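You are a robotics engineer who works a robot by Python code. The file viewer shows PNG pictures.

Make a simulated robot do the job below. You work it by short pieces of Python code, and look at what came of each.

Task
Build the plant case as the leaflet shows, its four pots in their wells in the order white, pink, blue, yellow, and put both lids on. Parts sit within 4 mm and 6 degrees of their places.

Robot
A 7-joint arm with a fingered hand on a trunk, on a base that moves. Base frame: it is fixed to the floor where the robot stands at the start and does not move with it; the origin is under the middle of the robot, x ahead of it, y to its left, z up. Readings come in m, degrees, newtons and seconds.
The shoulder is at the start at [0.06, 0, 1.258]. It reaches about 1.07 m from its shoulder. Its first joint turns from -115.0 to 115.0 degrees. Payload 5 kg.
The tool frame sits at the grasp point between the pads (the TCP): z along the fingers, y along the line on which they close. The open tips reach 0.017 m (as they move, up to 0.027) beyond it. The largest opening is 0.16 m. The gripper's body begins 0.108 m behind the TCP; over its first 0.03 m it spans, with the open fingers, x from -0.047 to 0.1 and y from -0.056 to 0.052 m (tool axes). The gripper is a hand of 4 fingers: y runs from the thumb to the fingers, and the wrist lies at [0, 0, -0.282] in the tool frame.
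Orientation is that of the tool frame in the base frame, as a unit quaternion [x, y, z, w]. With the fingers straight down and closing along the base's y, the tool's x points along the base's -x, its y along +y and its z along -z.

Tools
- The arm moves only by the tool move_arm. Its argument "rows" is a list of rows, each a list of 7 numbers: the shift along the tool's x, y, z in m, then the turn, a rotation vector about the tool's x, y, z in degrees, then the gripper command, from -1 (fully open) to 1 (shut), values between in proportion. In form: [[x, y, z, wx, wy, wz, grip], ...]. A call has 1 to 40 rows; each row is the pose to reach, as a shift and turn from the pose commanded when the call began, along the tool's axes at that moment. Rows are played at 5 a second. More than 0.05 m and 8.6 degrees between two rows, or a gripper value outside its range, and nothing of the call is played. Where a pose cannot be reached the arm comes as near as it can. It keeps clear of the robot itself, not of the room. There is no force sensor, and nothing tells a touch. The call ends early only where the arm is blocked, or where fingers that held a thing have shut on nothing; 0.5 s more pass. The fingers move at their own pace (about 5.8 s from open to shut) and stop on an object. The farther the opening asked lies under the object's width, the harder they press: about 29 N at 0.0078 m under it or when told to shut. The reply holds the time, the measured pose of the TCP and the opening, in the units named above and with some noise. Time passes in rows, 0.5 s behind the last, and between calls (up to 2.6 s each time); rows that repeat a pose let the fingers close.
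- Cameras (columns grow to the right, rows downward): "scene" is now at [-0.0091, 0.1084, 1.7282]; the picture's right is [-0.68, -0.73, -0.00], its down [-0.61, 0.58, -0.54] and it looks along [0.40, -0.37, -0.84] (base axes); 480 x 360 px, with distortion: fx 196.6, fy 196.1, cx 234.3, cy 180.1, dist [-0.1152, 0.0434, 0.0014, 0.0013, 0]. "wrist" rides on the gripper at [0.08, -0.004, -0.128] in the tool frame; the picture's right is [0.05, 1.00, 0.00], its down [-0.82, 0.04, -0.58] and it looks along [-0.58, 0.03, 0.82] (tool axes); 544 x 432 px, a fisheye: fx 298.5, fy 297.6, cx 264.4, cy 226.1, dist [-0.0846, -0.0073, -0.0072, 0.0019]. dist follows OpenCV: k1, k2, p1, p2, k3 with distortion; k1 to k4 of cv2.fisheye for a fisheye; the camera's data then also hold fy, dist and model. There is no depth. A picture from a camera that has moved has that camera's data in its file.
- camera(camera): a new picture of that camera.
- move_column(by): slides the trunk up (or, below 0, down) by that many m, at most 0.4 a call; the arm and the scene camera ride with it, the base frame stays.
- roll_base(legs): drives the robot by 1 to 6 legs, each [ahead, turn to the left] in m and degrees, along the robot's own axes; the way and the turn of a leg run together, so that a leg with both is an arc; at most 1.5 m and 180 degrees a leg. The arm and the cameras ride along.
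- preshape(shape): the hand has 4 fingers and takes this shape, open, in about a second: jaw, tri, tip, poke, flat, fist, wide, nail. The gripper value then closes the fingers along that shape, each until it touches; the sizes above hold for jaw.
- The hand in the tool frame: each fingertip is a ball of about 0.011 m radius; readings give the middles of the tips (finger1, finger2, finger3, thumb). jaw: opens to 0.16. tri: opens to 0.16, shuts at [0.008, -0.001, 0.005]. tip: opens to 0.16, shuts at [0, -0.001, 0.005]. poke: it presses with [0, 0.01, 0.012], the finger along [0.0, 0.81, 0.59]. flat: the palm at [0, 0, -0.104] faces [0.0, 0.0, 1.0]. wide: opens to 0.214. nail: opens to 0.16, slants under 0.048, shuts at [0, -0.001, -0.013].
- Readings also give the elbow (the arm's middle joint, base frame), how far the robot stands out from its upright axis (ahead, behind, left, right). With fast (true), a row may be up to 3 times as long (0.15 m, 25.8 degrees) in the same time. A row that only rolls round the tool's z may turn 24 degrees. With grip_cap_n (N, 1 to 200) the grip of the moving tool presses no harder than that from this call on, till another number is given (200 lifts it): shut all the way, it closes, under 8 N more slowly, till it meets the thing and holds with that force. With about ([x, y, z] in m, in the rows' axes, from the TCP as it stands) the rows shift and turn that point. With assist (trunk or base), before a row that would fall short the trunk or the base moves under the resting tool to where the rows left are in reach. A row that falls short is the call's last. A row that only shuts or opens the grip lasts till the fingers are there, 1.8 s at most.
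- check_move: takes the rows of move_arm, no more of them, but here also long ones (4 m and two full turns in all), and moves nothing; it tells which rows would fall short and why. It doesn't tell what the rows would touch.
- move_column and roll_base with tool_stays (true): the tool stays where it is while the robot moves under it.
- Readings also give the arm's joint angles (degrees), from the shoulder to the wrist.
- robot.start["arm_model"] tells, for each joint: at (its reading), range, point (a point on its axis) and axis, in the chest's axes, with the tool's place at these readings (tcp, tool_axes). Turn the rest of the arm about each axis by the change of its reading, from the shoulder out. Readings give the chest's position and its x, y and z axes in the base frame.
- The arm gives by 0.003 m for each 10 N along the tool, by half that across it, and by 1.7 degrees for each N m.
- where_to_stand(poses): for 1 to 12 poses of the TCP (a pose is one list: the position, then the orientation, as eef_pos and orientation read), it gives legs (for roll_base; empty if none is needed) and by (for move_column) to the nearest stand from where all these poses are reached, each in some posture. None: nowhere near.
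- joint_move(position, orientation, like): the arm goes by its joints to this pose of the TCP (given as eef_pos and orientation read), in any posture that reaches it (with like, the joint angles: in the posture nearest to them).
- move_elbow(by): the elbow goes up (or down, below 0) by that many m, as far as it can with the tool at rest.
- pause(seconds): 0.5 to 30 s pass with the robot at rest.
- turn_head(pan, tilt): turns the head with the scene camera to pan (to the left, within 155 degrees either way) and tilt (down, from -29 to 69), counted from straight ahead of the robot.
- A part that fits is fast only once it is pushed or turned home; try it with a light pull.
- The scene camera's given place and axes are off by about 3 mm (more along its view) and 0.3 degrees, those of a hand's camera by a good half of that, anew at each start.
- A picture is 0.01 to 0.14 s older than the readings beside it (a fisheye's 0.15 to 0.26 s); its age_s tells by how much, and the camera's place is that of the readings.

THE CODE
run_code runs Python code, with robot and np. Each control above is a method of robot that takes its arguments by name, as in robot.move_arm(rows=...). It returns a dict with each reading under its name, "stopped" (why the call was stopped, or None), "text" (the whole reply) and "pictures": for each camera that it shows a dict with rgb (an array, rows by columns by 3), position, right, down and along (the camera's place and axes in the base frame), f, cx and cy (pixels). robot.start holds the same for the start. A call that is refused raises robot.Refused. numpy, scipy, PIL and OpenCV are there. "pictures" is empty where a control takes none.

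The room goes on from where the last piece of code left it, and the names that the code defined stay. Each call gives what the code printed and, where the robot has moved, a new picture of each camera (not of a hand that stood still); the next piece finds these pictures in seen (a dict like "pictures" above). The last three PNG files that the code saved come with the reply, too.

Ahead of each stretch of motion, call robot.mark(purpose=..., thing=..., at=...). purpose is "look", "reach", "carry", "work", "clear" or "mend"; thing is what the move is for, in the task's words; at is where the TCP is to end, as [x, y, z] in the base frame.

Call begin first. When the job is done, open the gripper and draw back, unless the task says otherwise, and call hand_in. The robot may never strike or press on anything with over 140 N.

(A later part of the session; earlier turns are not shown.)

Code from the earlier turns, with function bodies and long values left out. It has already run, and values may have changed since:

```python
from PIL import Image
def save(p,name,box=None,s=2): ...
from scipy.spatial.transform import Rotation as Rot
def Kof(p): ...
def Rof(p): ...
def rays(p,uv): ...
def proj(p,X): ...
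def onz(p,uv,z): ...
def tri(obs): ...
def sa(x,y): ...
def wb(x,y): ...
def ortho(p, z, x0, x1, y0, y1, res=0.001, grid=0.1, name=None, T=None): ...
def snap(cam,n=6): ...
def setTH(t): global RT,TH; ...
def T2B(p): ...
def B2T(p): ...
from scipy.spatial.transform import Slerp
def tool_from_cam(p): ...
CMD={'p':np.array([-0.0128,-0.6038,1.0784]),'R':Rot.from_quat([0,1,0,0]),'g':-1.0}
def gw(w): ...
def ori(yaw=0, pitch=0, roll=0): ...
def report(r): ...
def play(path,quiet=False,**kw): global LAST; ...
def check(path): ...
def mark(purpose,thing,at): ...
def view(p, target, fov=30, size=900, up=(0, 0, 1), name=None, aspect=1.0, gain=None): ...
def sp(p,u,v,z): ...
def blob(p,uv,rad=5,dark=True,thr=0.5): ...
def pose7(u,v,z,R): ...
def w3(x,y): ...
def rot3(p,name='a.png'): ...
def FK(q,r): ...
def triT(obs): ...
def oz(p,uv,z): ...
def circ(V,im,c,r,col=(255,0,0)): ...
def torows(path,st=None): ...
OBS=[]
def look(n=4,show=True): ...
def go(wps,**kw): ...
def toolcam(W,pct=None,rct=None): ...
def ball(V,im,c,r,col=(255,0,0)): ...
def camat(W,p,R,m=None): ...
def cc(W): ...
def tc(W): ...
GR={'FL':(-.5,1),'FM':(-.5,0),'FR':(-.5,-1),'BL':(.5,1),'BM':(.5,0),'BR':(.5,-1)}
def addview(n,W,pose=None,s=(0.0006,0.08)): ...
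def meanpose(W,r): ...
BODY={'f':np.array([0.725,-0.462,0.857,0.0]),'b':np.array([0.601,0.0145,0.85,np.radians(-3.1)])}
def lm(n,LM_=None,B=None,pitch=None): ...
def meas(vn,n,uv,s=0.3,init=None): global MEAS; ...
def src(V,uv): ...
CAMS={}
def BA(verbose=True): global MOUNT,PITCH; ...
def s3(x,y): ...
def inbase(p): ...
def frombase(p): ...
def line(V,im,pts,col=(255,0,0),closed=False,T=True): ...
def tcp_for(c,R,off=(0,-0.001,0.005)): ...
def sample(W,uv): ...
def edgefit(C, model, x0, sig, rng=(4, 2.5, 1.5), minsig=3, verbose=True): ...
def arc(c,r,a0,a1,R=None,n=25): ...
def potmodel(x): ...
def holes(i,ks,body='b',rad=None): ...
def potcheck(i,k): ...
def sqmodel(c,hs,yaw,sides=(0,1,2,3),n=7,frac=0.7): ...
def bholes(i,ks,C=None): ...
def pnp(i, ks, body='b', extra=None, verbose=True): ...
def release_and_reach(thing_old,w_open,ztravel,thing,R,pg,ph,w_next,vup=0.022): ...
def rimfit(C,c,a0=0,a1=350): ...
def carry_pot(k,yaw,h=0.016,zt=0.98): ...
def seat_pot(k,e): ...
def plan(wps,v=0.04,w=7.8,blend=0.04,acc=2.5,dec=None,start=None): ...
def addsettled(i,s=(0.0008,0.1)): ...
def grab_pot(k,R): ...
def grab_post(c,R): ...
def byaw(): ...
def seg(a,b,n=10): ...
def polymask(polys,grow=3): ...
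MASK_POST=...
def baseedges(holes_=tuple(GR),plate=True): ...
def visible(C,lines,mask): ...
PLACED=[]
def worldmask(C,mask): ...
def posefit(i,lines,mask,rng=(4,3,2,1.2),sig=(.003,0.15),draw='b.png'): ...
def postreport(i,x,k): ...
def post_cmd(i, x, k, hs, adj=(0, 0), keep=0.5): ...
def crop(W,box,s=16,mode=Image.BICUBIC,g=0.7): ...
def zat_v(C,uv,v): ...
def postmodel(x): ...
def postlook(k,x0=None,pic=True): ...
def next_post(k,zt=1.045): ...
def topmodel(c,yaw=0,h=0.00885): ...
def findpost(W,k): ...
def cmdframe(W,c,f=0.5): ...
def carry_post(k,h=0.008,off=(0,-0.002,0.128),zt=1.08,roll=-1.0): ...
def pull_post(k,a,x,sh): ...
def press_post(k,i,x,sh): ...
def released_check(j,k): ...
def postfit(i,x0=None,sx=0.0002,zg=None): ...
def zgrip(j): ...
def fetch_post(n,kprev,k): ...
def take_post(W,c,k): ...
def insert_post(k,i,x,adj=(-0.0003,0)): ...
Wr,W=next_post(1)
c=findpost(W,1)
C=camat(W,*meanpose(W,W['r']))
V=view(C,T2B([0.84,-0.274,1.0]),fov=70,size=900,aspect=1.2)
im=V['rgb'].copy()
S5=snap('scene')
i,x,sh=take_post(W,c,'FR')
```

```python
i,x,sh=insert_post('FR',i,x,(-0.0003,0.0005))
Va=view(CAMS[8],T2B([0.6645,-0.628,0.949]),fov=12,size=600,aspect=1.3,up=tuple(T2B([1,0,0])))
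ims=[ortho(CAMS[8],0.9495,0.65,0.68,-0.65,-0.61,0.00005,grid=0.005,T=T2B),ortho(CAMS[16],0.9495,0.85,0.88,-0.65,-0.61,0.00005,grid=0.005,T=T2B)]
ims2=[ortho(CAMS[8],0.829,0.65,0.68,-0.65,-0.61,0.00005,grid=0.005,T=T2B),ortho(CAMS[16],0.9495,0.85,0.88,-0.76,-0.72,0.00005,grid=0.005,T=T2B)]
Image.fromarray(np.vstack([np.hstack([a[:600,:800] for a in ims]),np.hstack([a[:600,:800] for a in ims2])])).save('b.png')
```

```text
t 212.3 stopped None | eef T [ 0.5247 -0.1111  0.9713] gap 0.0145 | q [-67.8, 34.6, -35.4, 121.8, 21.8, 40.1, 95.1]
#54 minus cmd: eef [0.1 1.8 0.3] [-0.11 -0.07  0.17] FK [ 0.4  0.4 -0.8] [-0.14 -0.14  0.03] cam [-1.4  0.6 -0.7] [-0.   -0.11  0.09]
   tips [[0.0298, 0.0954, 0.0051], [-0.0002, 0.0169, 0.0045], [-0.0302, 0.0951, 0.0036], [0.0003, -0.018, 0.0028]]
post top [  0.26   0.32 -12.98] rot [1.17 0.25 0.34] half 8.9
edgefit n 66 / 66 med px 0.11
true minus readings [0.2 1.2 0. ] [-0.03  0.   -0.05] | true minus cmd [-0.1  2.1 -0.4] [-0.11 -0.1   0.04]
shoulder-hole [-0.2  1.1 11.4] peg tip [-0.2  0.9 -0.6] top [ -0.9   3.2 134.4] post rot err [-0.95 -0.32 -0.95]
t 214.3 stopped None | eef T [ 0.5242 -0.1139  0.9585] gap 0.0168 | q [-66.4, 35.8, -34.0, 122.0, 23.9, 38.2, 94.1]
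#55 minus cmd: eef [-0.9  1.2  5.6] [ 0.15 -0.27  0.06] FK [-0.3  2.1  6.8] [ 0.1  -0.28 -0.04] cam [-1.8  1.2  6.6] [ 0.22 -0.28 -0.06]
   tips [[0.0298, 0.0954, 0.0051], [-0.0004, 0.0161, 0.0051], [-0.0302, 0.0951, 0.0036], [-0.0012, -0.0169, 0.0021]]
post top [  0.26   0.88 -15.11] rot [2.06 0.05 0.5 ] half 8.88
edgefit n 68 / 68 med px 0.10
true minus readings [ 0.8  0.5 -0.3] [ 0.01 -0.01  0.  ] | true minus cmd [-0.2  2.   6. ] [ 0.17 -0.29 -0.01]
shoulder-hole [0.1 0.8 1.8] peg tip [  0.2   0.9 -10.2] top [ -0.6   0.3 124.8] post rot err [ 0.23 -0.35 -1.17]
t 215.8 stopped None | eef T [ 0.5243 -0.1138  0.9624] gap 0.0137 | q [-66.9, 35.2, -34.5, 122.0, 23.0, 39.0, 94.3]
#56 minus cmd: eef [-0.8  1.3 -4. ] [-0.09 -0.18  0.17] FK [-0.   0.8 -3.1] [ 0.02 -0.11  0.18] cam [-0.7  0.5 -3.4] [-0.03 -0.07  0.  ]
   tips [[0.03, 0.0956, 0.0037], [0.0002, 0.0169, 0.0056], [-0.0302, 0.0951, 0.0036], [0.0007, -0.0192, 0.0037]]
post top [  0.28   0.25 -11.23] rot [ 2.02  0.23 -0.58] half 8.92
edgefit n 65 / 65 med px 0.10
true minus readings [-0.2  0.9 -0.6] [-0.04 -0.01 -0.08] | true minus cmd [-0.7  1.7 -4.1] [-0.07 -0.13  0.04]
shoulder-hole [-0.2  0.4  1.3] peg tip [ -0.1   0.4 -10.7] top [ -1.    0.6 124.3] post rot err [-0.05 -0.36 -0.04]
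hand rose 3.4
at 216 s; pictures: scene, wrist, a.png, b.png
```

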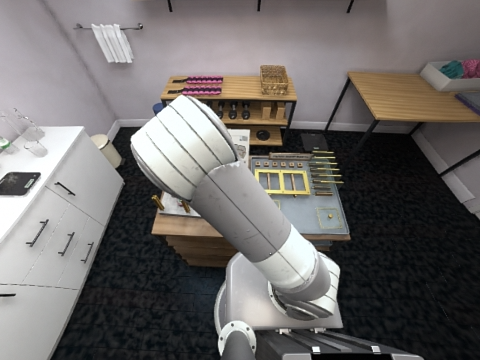

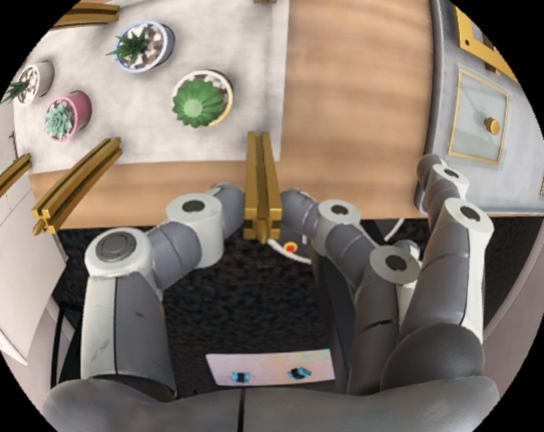

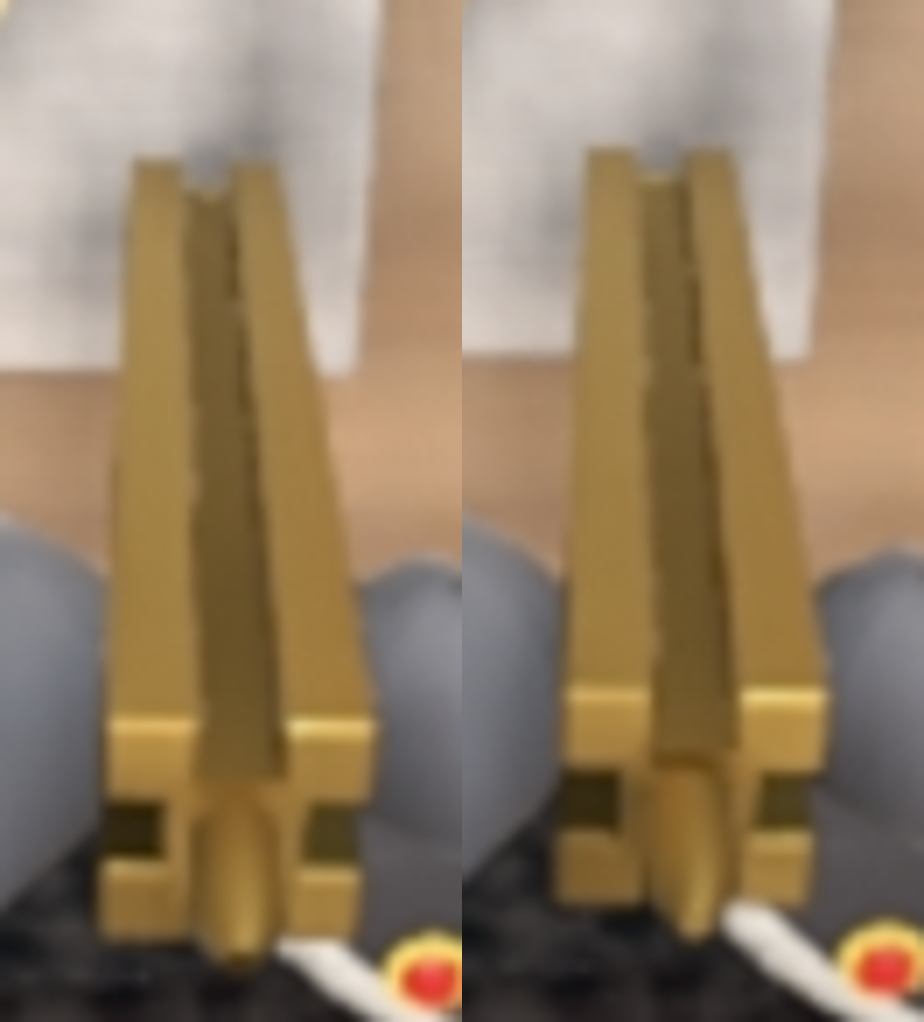

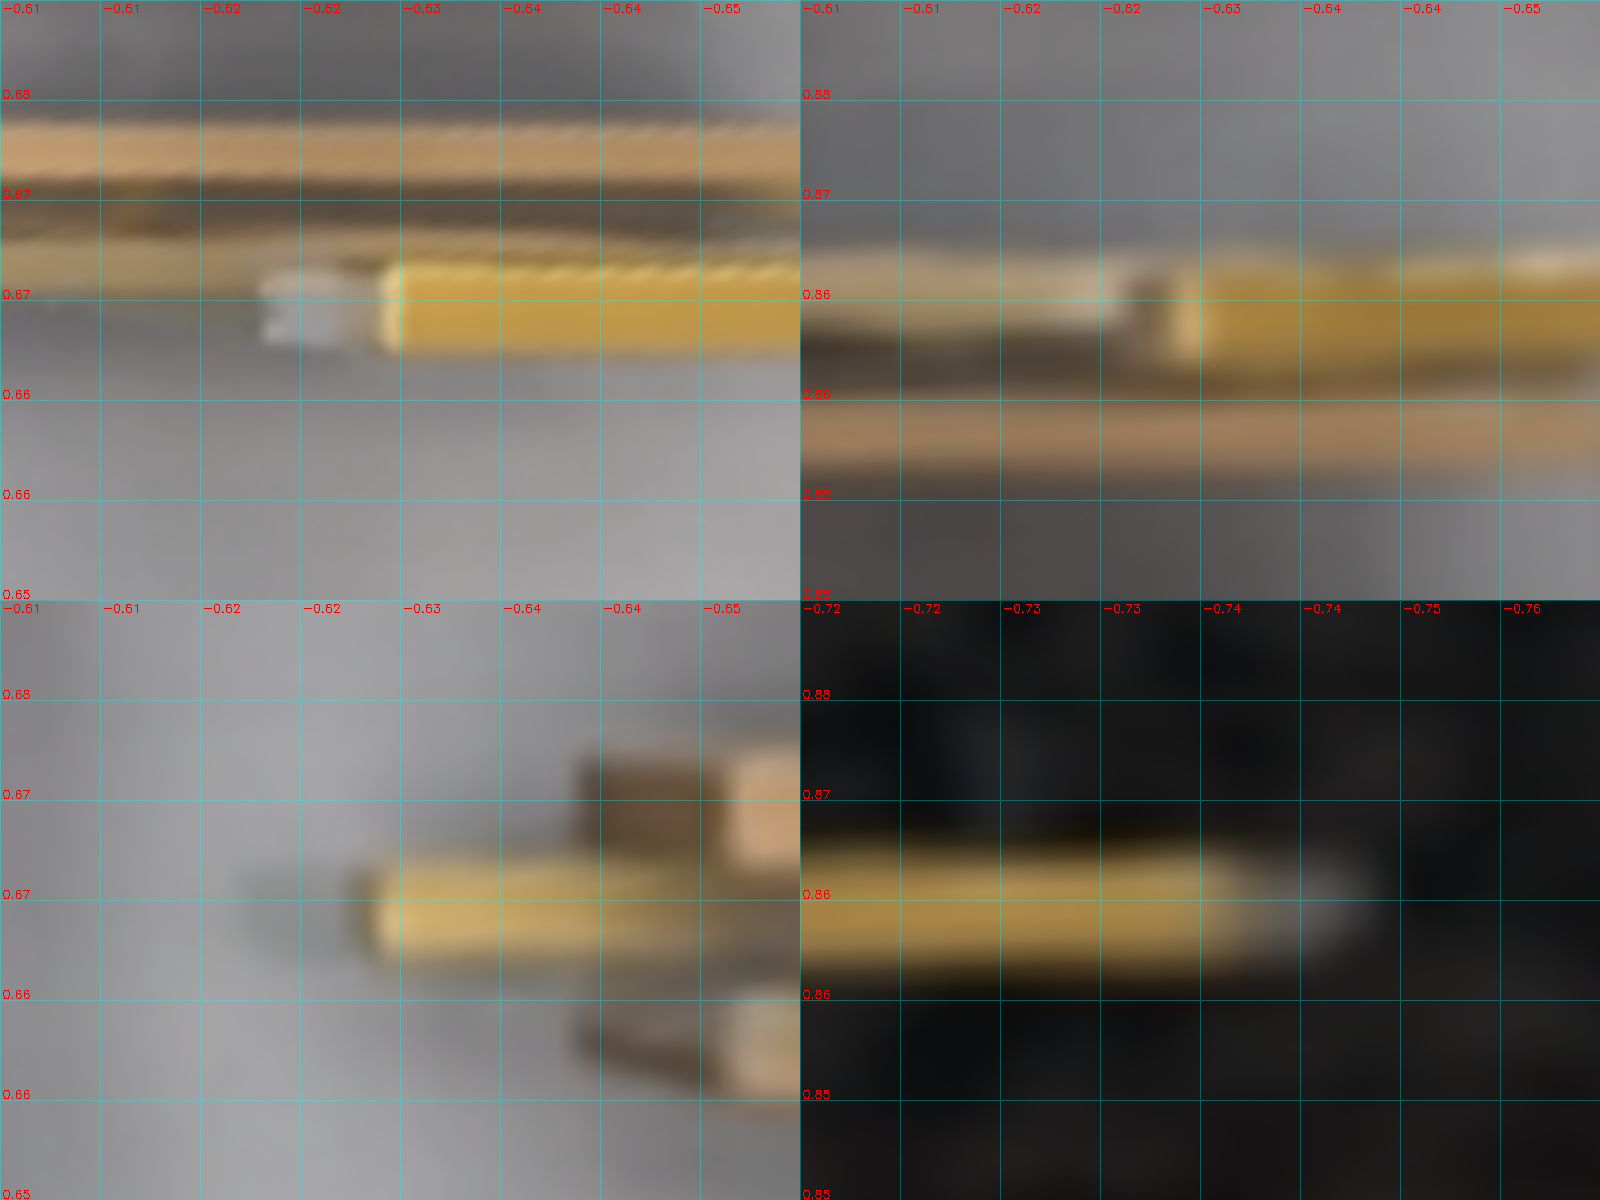

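```python
Ct=tc(OBS[17])
def atx(uv,xx):
    d=rays(Ct,uv); o=Ct['position']; return o+d*((xx-o[0])/d[:,0])[:,None]
def c5(x,y): return (170+(x+.5)/5-.5,60+(y+.5)/5-.5)
for xx in (0.008,0.010,0.012,0.014):
    print(xx,'finger joint',np.round(atx([c5(840,750),c5(736,760),c5(946,775),c5(835,700)],xx)[:,1:]*1000,1).tolist(),'thumb joint',np.round(atx([c5(117,737),c5(260,740),c5(-20,760),c5(125,668)],xx)[:,1:]*1000,1).tolist())
print('2nd joints',atx([(395,262)],0.011),atx([(113,243)],0.016))
C=camat(OBS[17],*meanpose(OBS[17],OBS[17]['r']))
im=ortho(C,0.967,0.845,0.872,-0.547,-0.520,0.00003,grid=0.001,T=T2B,name='a.png')
```

```text
0.008 finger joint [[37.2, -7.2], [26.2, -10.2], [47.7, -10.7], [38.9, 2.8]] thumb joint [[-32.7, -10.9], [-18.9, -10.5], [-45.2, -15.8], [-34.6, 2.6]]
0.01 finger joint [[36.2, -10.5], [25.4, -13.4], [46.3, -13.9], [37.7, -0.8]] thumb joint [[-31.9, -14.1], [-18.5, -13.7], [-44.1, -18.8], [-33.8, -1.0]]
0.012 finger joint [[35.1, -13.8], [24.6, -16.6], [44.9, -17.1], [36.6, -4.3]] thumb joint [[-31.1, -17.3], [-18.1, -16.9], [-42.9, -21.9], [-32.9, -4.6]]
0.014 finger joint [[34.0, -17.1], [23.8, -19.8], [43.5, -20.3], [35.5, -7.9]] thumb joint [[-30.3, -20.5], [-17.6, -20.1], [-41.8, -25.0], [-32.1, -8.1]]
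2nd joints [[ 0.011   0.0527 -0.0492]] [[ 0.016  -0.0565 -0.0509]]
at 216 s; pictures: a.png
```

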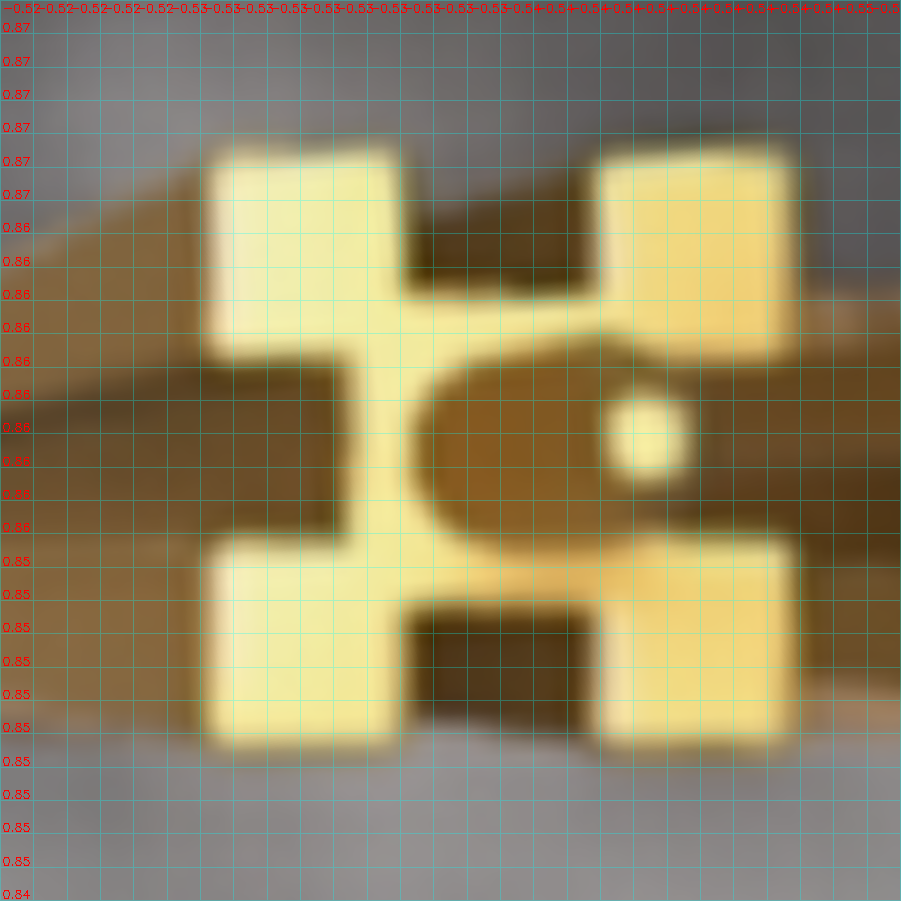

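```python
PLACED.append('FR'); HT=0.1255
def topobs(j,k,mask=MASK_POST):
    C=CAMS[j]; c=lm('b:'+k)+[0,0,HT]
    if sum(len(l) for l in visible(C,topmodel(c,BODY['b'][3]),mask))<32: return None
    y=edgefit(C,lambda y: topmodel(c+[y[0],y[1],0],BODY['b'][3]),[0,0],[.002,.002],rng=(2.5,2,1.2),verbose=False)
    return proj(C,T2B(c+[y[0],y[1],0]))[0]
M0=polymask([])
rel={'BL':22,'FL':29,'BM':36,'FM':43,'BR':50,'FR':56}
for k in rel:
    ob=[(CAMS[rel[k]],topobs(rel[k],k,M0))]*3
    for j in range(rel[k]+1,len(OBS)):
        if 'true' in OBS[j] and j in CAMS:
            uv=topobs(j,k)
            if uv is not None: ob.append((CAMS[j],uv))
    if len(ob)>3:
        X,e=tri(ob); print(k,len(ob)-3,np.round((B2T(X)-lm('b:'+k))*1000,1),max(e))
    else: print(k,np.round((oz(*ob[0],BODY['b'][2]+HT)[0]-lm('b:'+k))*1000,1))
```

```text
BL 5 [ -0.7  -0.3 125.5] 0.0004
FL 10 [ -0.5  -0.1 125.3] 0.0008
BM 5 [ -0.7  -0.2 125.5] 0.0003
FM 4 [ -0.6   0.6 125. ] 0.0004
BR [ -0.7   0.5 125.5]
FR [ -0.2   0.6 125.5]
at 216 s; pictures: none, as the robot has not moved
```

```python
HT=0.1253
PANE={k:np.array([0.6645+0.04*(k-1),-0.6854,0.949]) for k in range(1,7)}
p0=CMD['p'].copy()
mark('clear','post',np.r_[p0[:2],1.04])
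r=robot.preshape(shape='jaw'); print(r['stopped'],r['finger_gap'],r['fingertips'],B2T(r['eef_pos']),B2T(p0)); CMD['g']=-1.0
RP=ori(270,0,-1.5); PD=0.0075
def pane_grasp_tcp(c): return tcp_for(np.array(c)-[0,0,PD],RP,(0,-0.0005,0.0035))
pg=pane_grasp_tcp(PANE[6]); ph=pg+[0,0,0.04]
mark('reach','pane',pg)
go([(np.r_[p0[:2],1.04],None,gw(0.135),0.022),(T2B([0.66,-0.38,1.04]),ori(225),gw(0.07),0.036),(np.r_[ph[:2],1.03],RP,gw(0.02),0.036),(ph,RP,gw(0.0125),0.014)],blend=[0.03,0.06,0.02],grip_cap_n=200)
W=look(); i=len(OBS)-1; C=camat(W,*meanpose(W,W['r']))
ortho(C,0.949,0.80,0.90,-0.77,-0.60,0.00015,grid=0.01,name='a.png',T=T2B); save(W,'b.png',None,3)
```

```text
None 0.1596 [[0.0305, 0.0904, 0.0073], [-0.0002, 0.0851, 0.0083], [-0.0303, 0.0907, 0.0061], [-0.0001, -0.0872, 0.0063]] [ 0.5254 -0.1135  0.9654] [ 0.5251 -0.1151  0.9664]
t 222.6 stopped None | eef T [ 0.8651 -0.6856  0.9854] gap 0.0125 | q [19.6, 65.4, -14.9, 49.0, -6.4, 77.5, -52.0]
#57 minus cmd: eef [ 0.2 -0.2  0.4] [-0.14 -0.09  0.07] FK [ 0.  -0.5  0. ] [-0.1  -0.05  0.07] cam [-1.  -0.3  1.3] [-0.09 -0.16 -0.06]
   tips [[0.0298, 0.0176, 0.0067], [0.0003, 0.0173, 0.007], [-0.0296, 0.0168, 0.007], [0.0007, -0.0192, 0.0046]]
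at 223 s; pictures: scene, wrist, a.png, b.png
```

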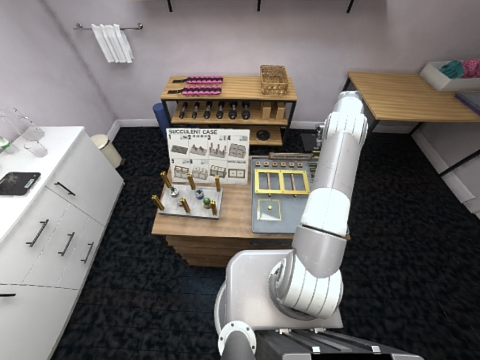

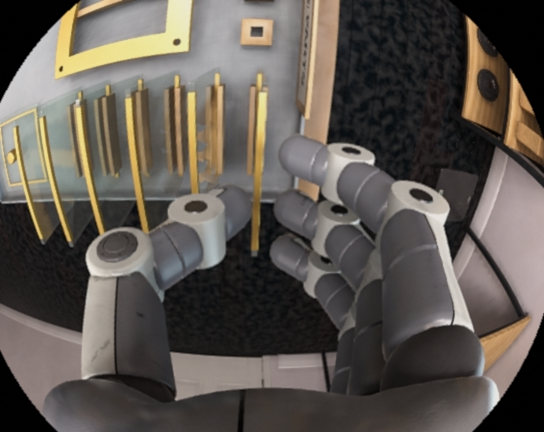

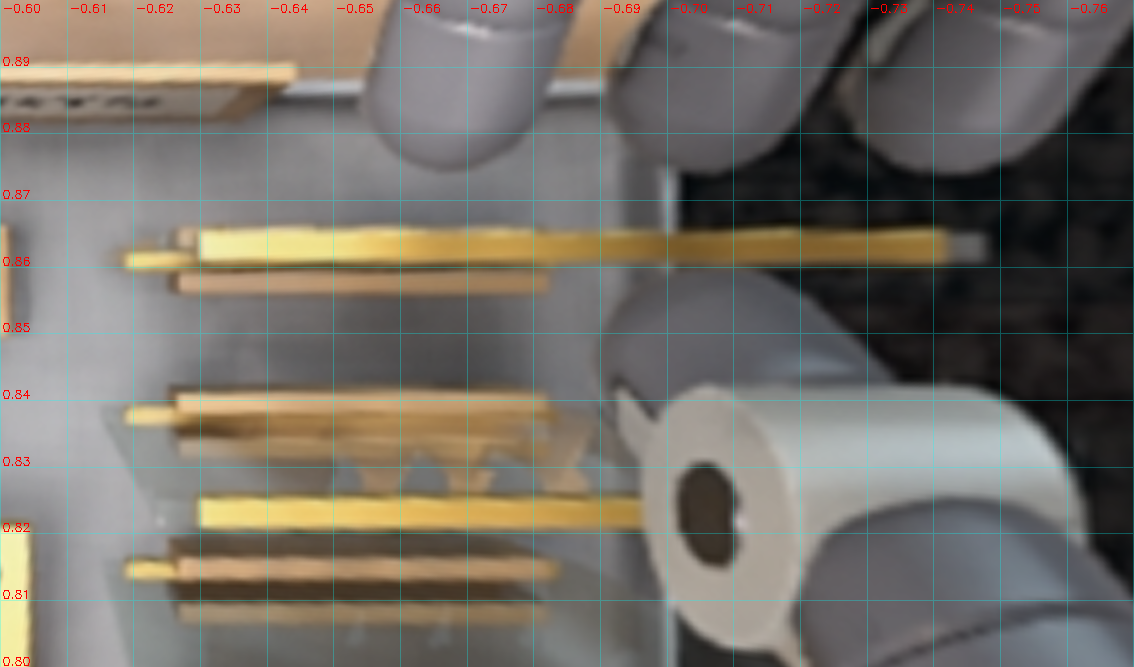

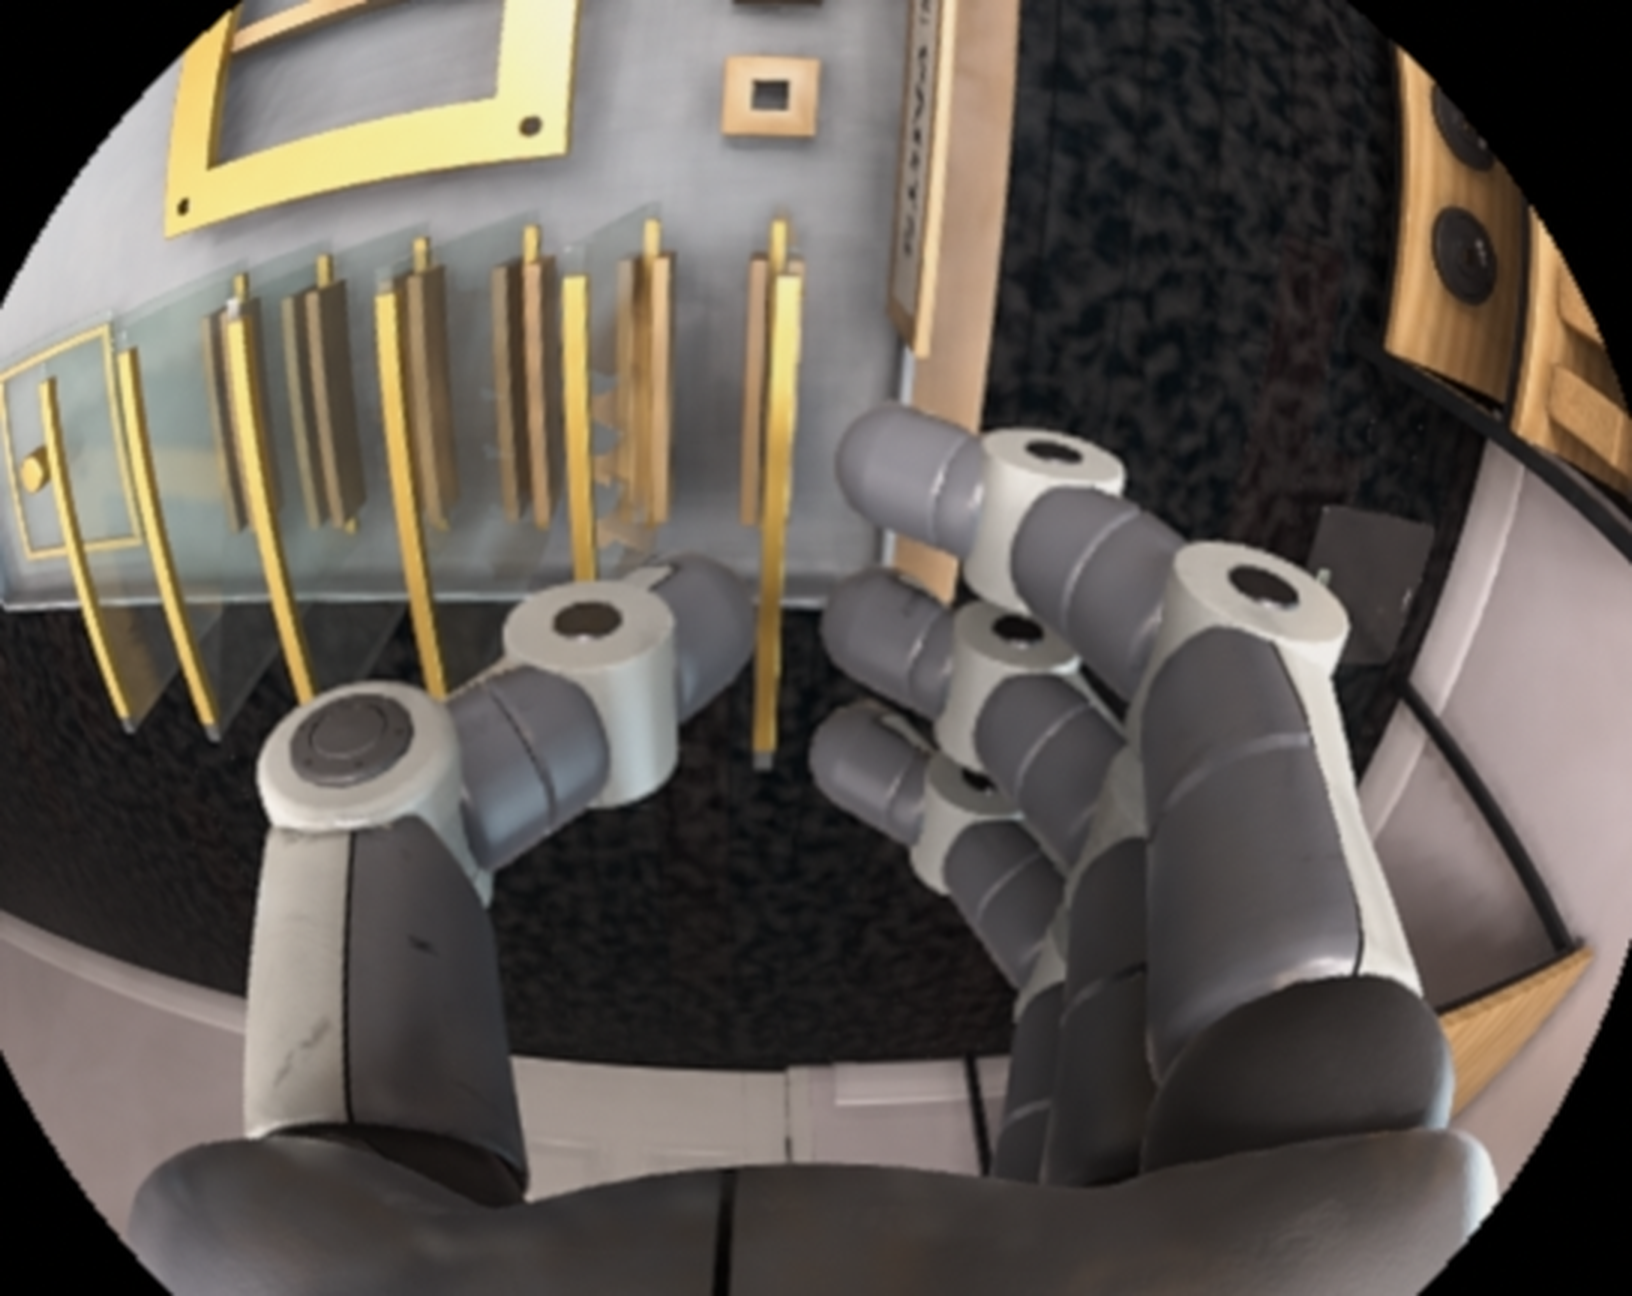

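```python
SL=0.056; SW=0.00235; PB=0.119; PH=0.1225; PG=0.062
def striptop(c,R,xs=(-0.05,0.05)):
    f=lambda a,b,n: c+R.apply(seg(a,b,n))
    return [f([xs[0],SW,0],[xs[1],SW,0],30),f([xs[0],-SW,0],[xs[1],-SW,0],30),f([SL,-.0012,0],[SL,.0012,0],8),f([-SL,-.0012,0],[-SL,.0012,0],8)]
def findpane(W,k):
    C=camat(W,*meanpose(W,W['r'])); c=PANE[k]
    y=edgefit(C,lambda y: striptop(T2B(c+[y[0],y[1],0]),ori(270+np.degrees(y[2]))),[0,0,0],[.002,.002,.01],rng=(3,2,1.2))
    c=c+[y[0],y[1],0]; print('pane',k,c,'yaw',round(np.degrees(y[2]),2)); return c
for k in PANE: PANE[k][:2]=[0.863+0.04*(k-6),-0.686]
c=findpane(W,6)
def grab_pane(c):
    pg=pane_grasp_tcp(c+[0.0004,0,0])
    path=plan([(pg,RP,None)],v=0.011); ch=check(path); assert ch.startswith('every'),ch
    path.append((pg,RP,1.0))
    mark('reach','pane',pg); play(path); return look()
W=grab_pane(cmdframe(W,c,0.3)); save(W,'a.png',(150,50,400,330),4)
```

```text
edgefit n 75 / 76 med px 0.20
pane 6 [ 0.8632 -0.6858  0.949 ] yaw -0.26
t 225.3 stopped None | eef T [ 0.8646 -0.6858  0.9446] gap 0.0005 | q [19.9, 68.3, -14.1, 49.3, -4.9, 73.3, -50.7]
#58 minus cmd: eef [ 0.5 -0.1 -0.4] [-0.11 -0.25  0.07] FK [ 0.4  0.2 -0.2] [-0.07 -0.2   0.12] cam [-0.9 -0.9  0.6] [-0.1  -0.15  0.  ]
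   tips [[0.0296, 0.0093, 0.0059], [0.0002, 0.0089, 0.0064], [-0.0309, 0.0082, 0.0055], [0.0006, -0.0121, 0.0022]]
at 225 s; pictures: scene, wrist, a.png
```

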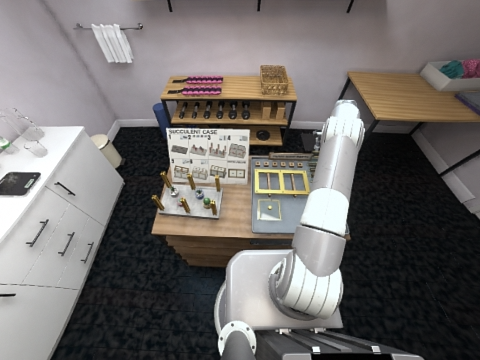

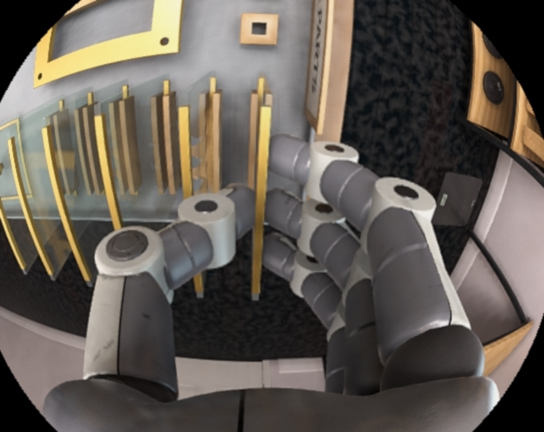

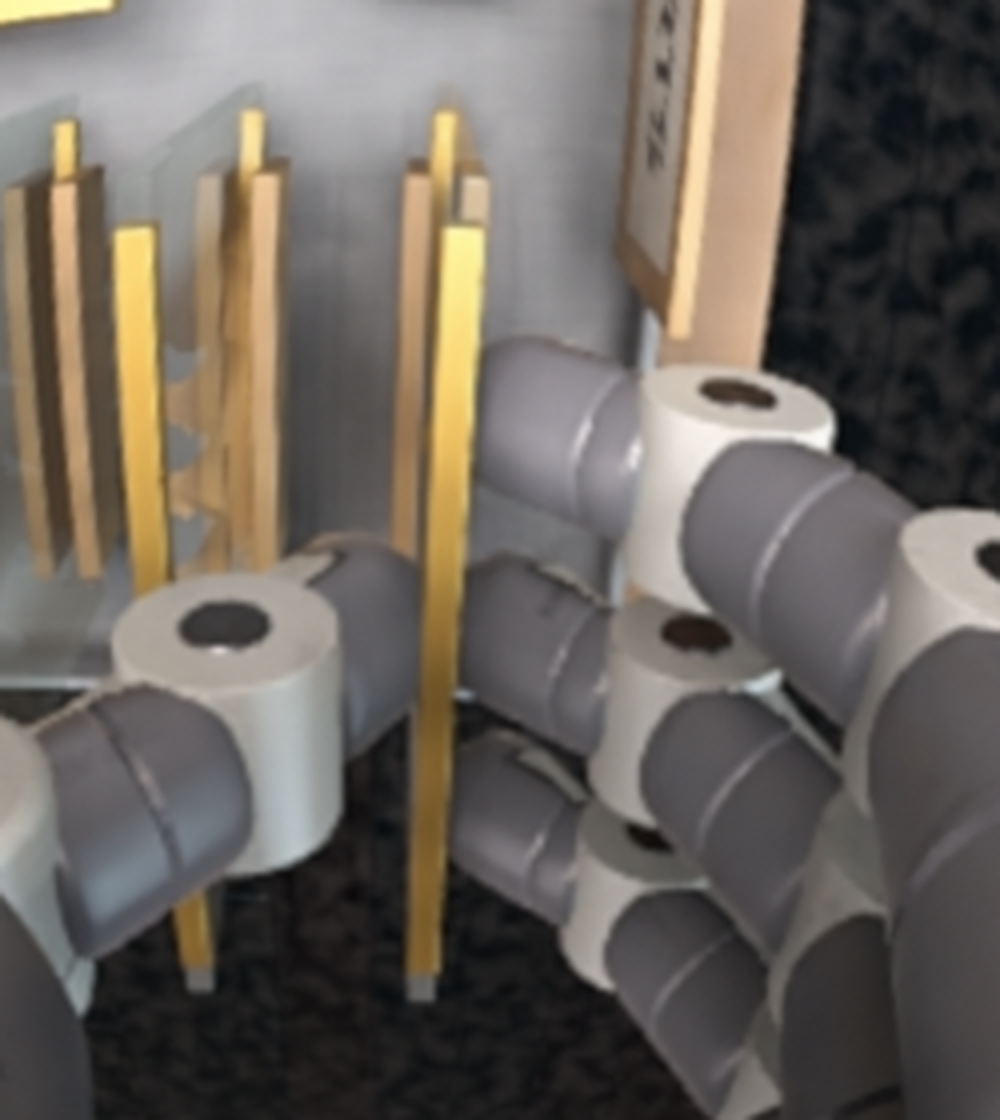

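```python
SLOT={'rearR':('BM','BR',270),'rearL':('BL','BM',270),'frontR':('FM','FR',270),'frontL':('FL','FM',270),'left':('BL','FL',180),'right':('BR','FR',180)}
def slotc(s): a,b,_=SLOT[s]; return (lm('b:'+a)+lm('b:'+b))/2
def carry_pane(s,h=0.018,tilt=4.0,top=(0,-0.0005,-0.004),zt=1.135):
    Rp=ori(SLOT[s][2]+byaw()); R=ori(SLOT[s][2]+byaw(),0,-tilt); pe=tcp_for(slotc(s)+[0,0,HT+h+PH],R,top); p0=CMD['p'].copy(); t0=B2T(p0); te=B2T(pe)
    mark('carry','pane',pe-[0,0,h+HT])
    R1=ori(270,0,-tilt); sl=Slerp([0,1],Rot.concatenate([R1,R]))
    mid=np.array([min((t0[0]+te[0])/2,0.72),(t0[1]+te[1])/2,zt])
    go([(p0+[0,0,0.022],None,None,0.008),(p0+[0,0,0.17],R1,None,0.025),(T2B(mid),sl(0.5),None,0.036),(np.r_[pe[:2],zt],R,None,0.036),(pe,R,None,0.008)],blend=[0,0.03,0.1,0.012],dec=[0.7,0.45,0.25,0.1,0.02])
    return look()
W=carry_pane('rearR'); i=len(OBS)-1; save(W,'a.png',None,3)
```

```text
t 232.7 stopped None | eef T [ 0.6645 -0.0525  1.1079] gap 0.0000 | q [-42.6, 30.1, -12.0, 94.2, -12.6, 62.4, 18.3]
#59 minus cmd: eef [-0.1  1.4 -3.2] [-0.11  0.1  -0.03] FK [-0.5 -0.3 -3. ] [-0.24  0.08 -0.14] cam [-1.1 -0.3 -1.8] [-0.2   0.1  -0.19]
   tips [[0.0299, 0.0096, 0.006], [0.0002, 0.0089, 0.0064], [-0.0309, 0.0082, 0.0055], [0.0006, -0.0121, 0.0022]]
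at 233 s; pictures: scene, wrist, a.png
```

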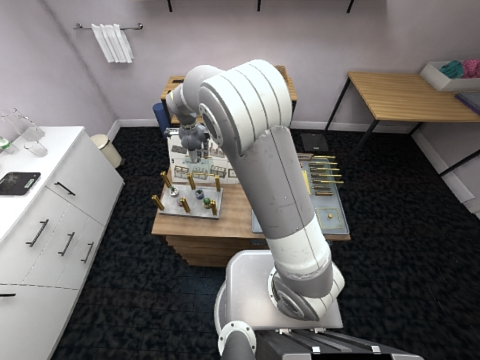

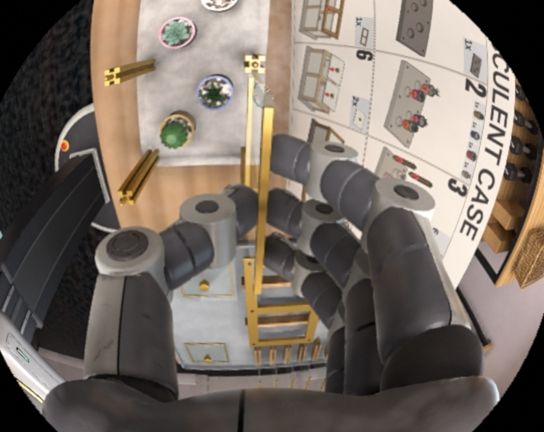

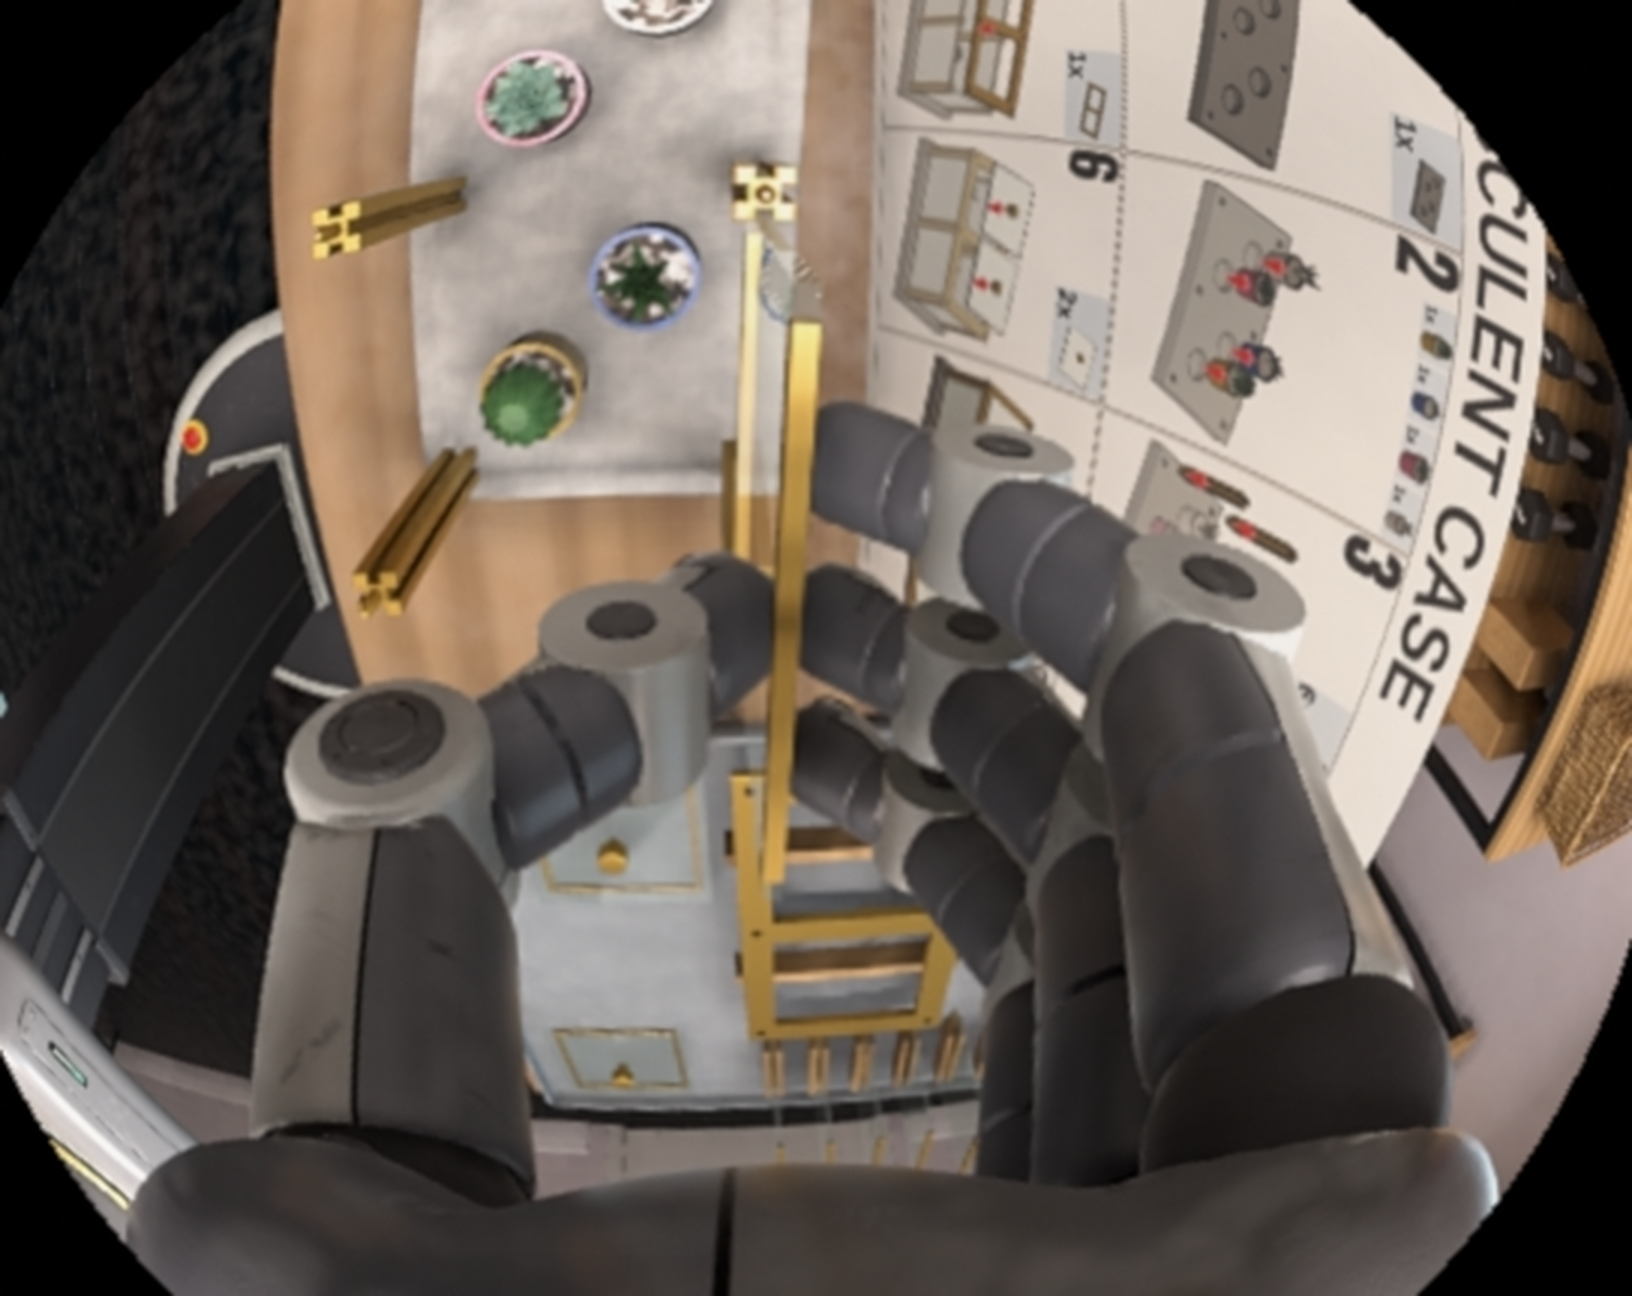

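```python
HAND_JAW=[(40,432),(45,385),(85,375),(93,250),(110,228),(150,228),(178,215),(180,198),(222,190),(232,182),(258,190),(258,230),(232,268),(175,295),(178,385),(326,390),(330,315),(292,295),(262,260),(268,190),(270,165),(272,132),(312,138),(358,148),(378,175),(436,192),(432,235),(460,325),(482,345),(482,375),(500,395),(500,432)]
MASK_HJ=polymask([HAND_JAW],2)
MASK_PANE=polymask([HAND_JAW,[(246,78),(268,78),(276,100),(262,296),(242,296)]],1)
def panemodel(x):
    R=Rot.from_rotvec(x[3:6]); f=lambda a,b,n: x[:3]+R.apply(seg(a,b,n))
    return striptop(x[:3],R)+[f([0.053,SW,PB],[-0.044,SW,PB],40),f([0.053,-SW,PB],[-0.044,-SW,PB],40),f([SL,-.001,PB],[SL,.001,PB],8)]
def panefit(i,x0=None,tilt=None):
    Ct=tc(OBS[i]); x=np.array([0,-0.0003,-0.004,0.09,0,0]) if x0 is None else np.array(x0)
    y=edgefit(Ct,lambda y: striptop(y[:3],Rot.from_rotvec(y[3:6])),x,[.003,.002,.003,.001,.01,.02],rng=(3,2,1.2),verbose=False)
    best=None
    for t in np.radians(np.arange(2.0,11,0.1)):
        pts=y[:3]+Rot.from_rotvec([t,y[4],y[5]]).apply(seg([0.052,0,PB],[-0.0,0,PB],30)); c=sample(Ct,proj(Ct,pts)); s=np.mean(c[:,0]+c[:,1]-1.6*c[:,2])
        if best is None or s>best[0]: best=(s,t)
    y[3]=best[1] if tilt is None else np.radians(tilt)
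    x=edgefit(Ct,panemodel,y,[.003,.002,.003,.03,.02,.02],rng=(2,1.5,1.2),verbose=False)
    print('pane top',np.round(x[:3]*1000,2),'rot',np.round(np.degrees(x[3:6]),2)); return x
def caseedges():
    out=[]
    for k in GR: out+=topmodel(lm('b:'+k)+[0,0,HT],BODY['b'][3],0.009)*2
    return out+baseedges(())
def panereport(i,x,s):
    p,R=OBS[i]['true']; Rp=R*Rot.from_rotvec(x[3:6]); top=p+R.apply(x[:3]); Rs=ori(SLOT[s][2]+byaw()); c=T2B(slotc(s)+[0,0,HT])
    f=lambda q: Rs.inv().apply(top+Rp.apply(q)-c)*[1,1,-1]
    n,fa,t=f([PG,0,PH])-[PG,0,0],f([-PG,0,PH])+[PG,0,0],f([0,0,0])
    print('slot axes (along,across,up) mm: near',np.round(n*1000,1),'far',np.round(fa*1000,1),'top',np.round(t*1000,1),'rot',np.round((Rs.inv()*Rp).as_rotvec(degrees=True),2)); return n,fa,t
def panepic(i,x,s):
    Ct=tc(OBS[i]); p,R=OBS[i]['true']; ims=[]
    for tgt,fov in ((R.inv().apply(T2B(lm('b:'+SLOT[s][0])+[0,0,HT])-p)+[-0.012,0,0],13),(R.inv().apply(T2B(lm('b:'+SLOT[s][1])+[0,0,HT])-p)+[0.015,0,0],13)):
        V=view(Ct,tgt,fov=fov,size=800,aspect=0.7,up=(1,0,0)); im=V['rgb'].copy(); Rr=Rot.from_rotvec(x[3:6])
        for m in panemodel(x): line(V,im,m,T=False)
        line(V,im,x[:3]+Rr.apply([[PG,-.002,PH],[PG,.002,PH]]),(0,0,255),T=False)
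        for k in SLOT[s][:2]:
            for m in topmodel(lm('b:'+k)+[0,0,HT],BODY['b'][3],0.009): line(V,im,R.inv().apply(m-p),(0,200,0),T=False)
        ims+=[im]
        if len(ims)==1: ims+=[V['rgb']]
    Image.fromarray(np.hstack(ims)).save('a.png')
def panelook(s,x0=None,i=None,draw=None):
    if i is None: look(); i=len(OBS)-1
    x=panefit(i,x0); posefit(i,caseedges(),MASK_PANE,rng=(3,2,1.5,1.2),draw=draw); rep=panereport(i,x,s); panepic(i,x,s); return i,x,rep
i,x,rep=panelook('rearR',i=i,draw='b.png')
```

```text
pane top [-0.23 -0.12 -6.29] rot [ 5.8   0.32 -0.1 ]
edgefit n 259 / 278 med px 0.27
true minus readings [0.5 0.7 1.7] [-0.04 -0.12 -0.05] | true minus cmd [-0.  1. -1.] [-0.23 -0.03 -0.17]
slot axes (along,across,up) mm: near [ 1.  -3.6 19.5] far [ 1.  -3.7 19.3] top [  0.8   0.1 141.9] rot [1.76 0.09 0.06]
at 233 s; pictures: b.png, a.png
```

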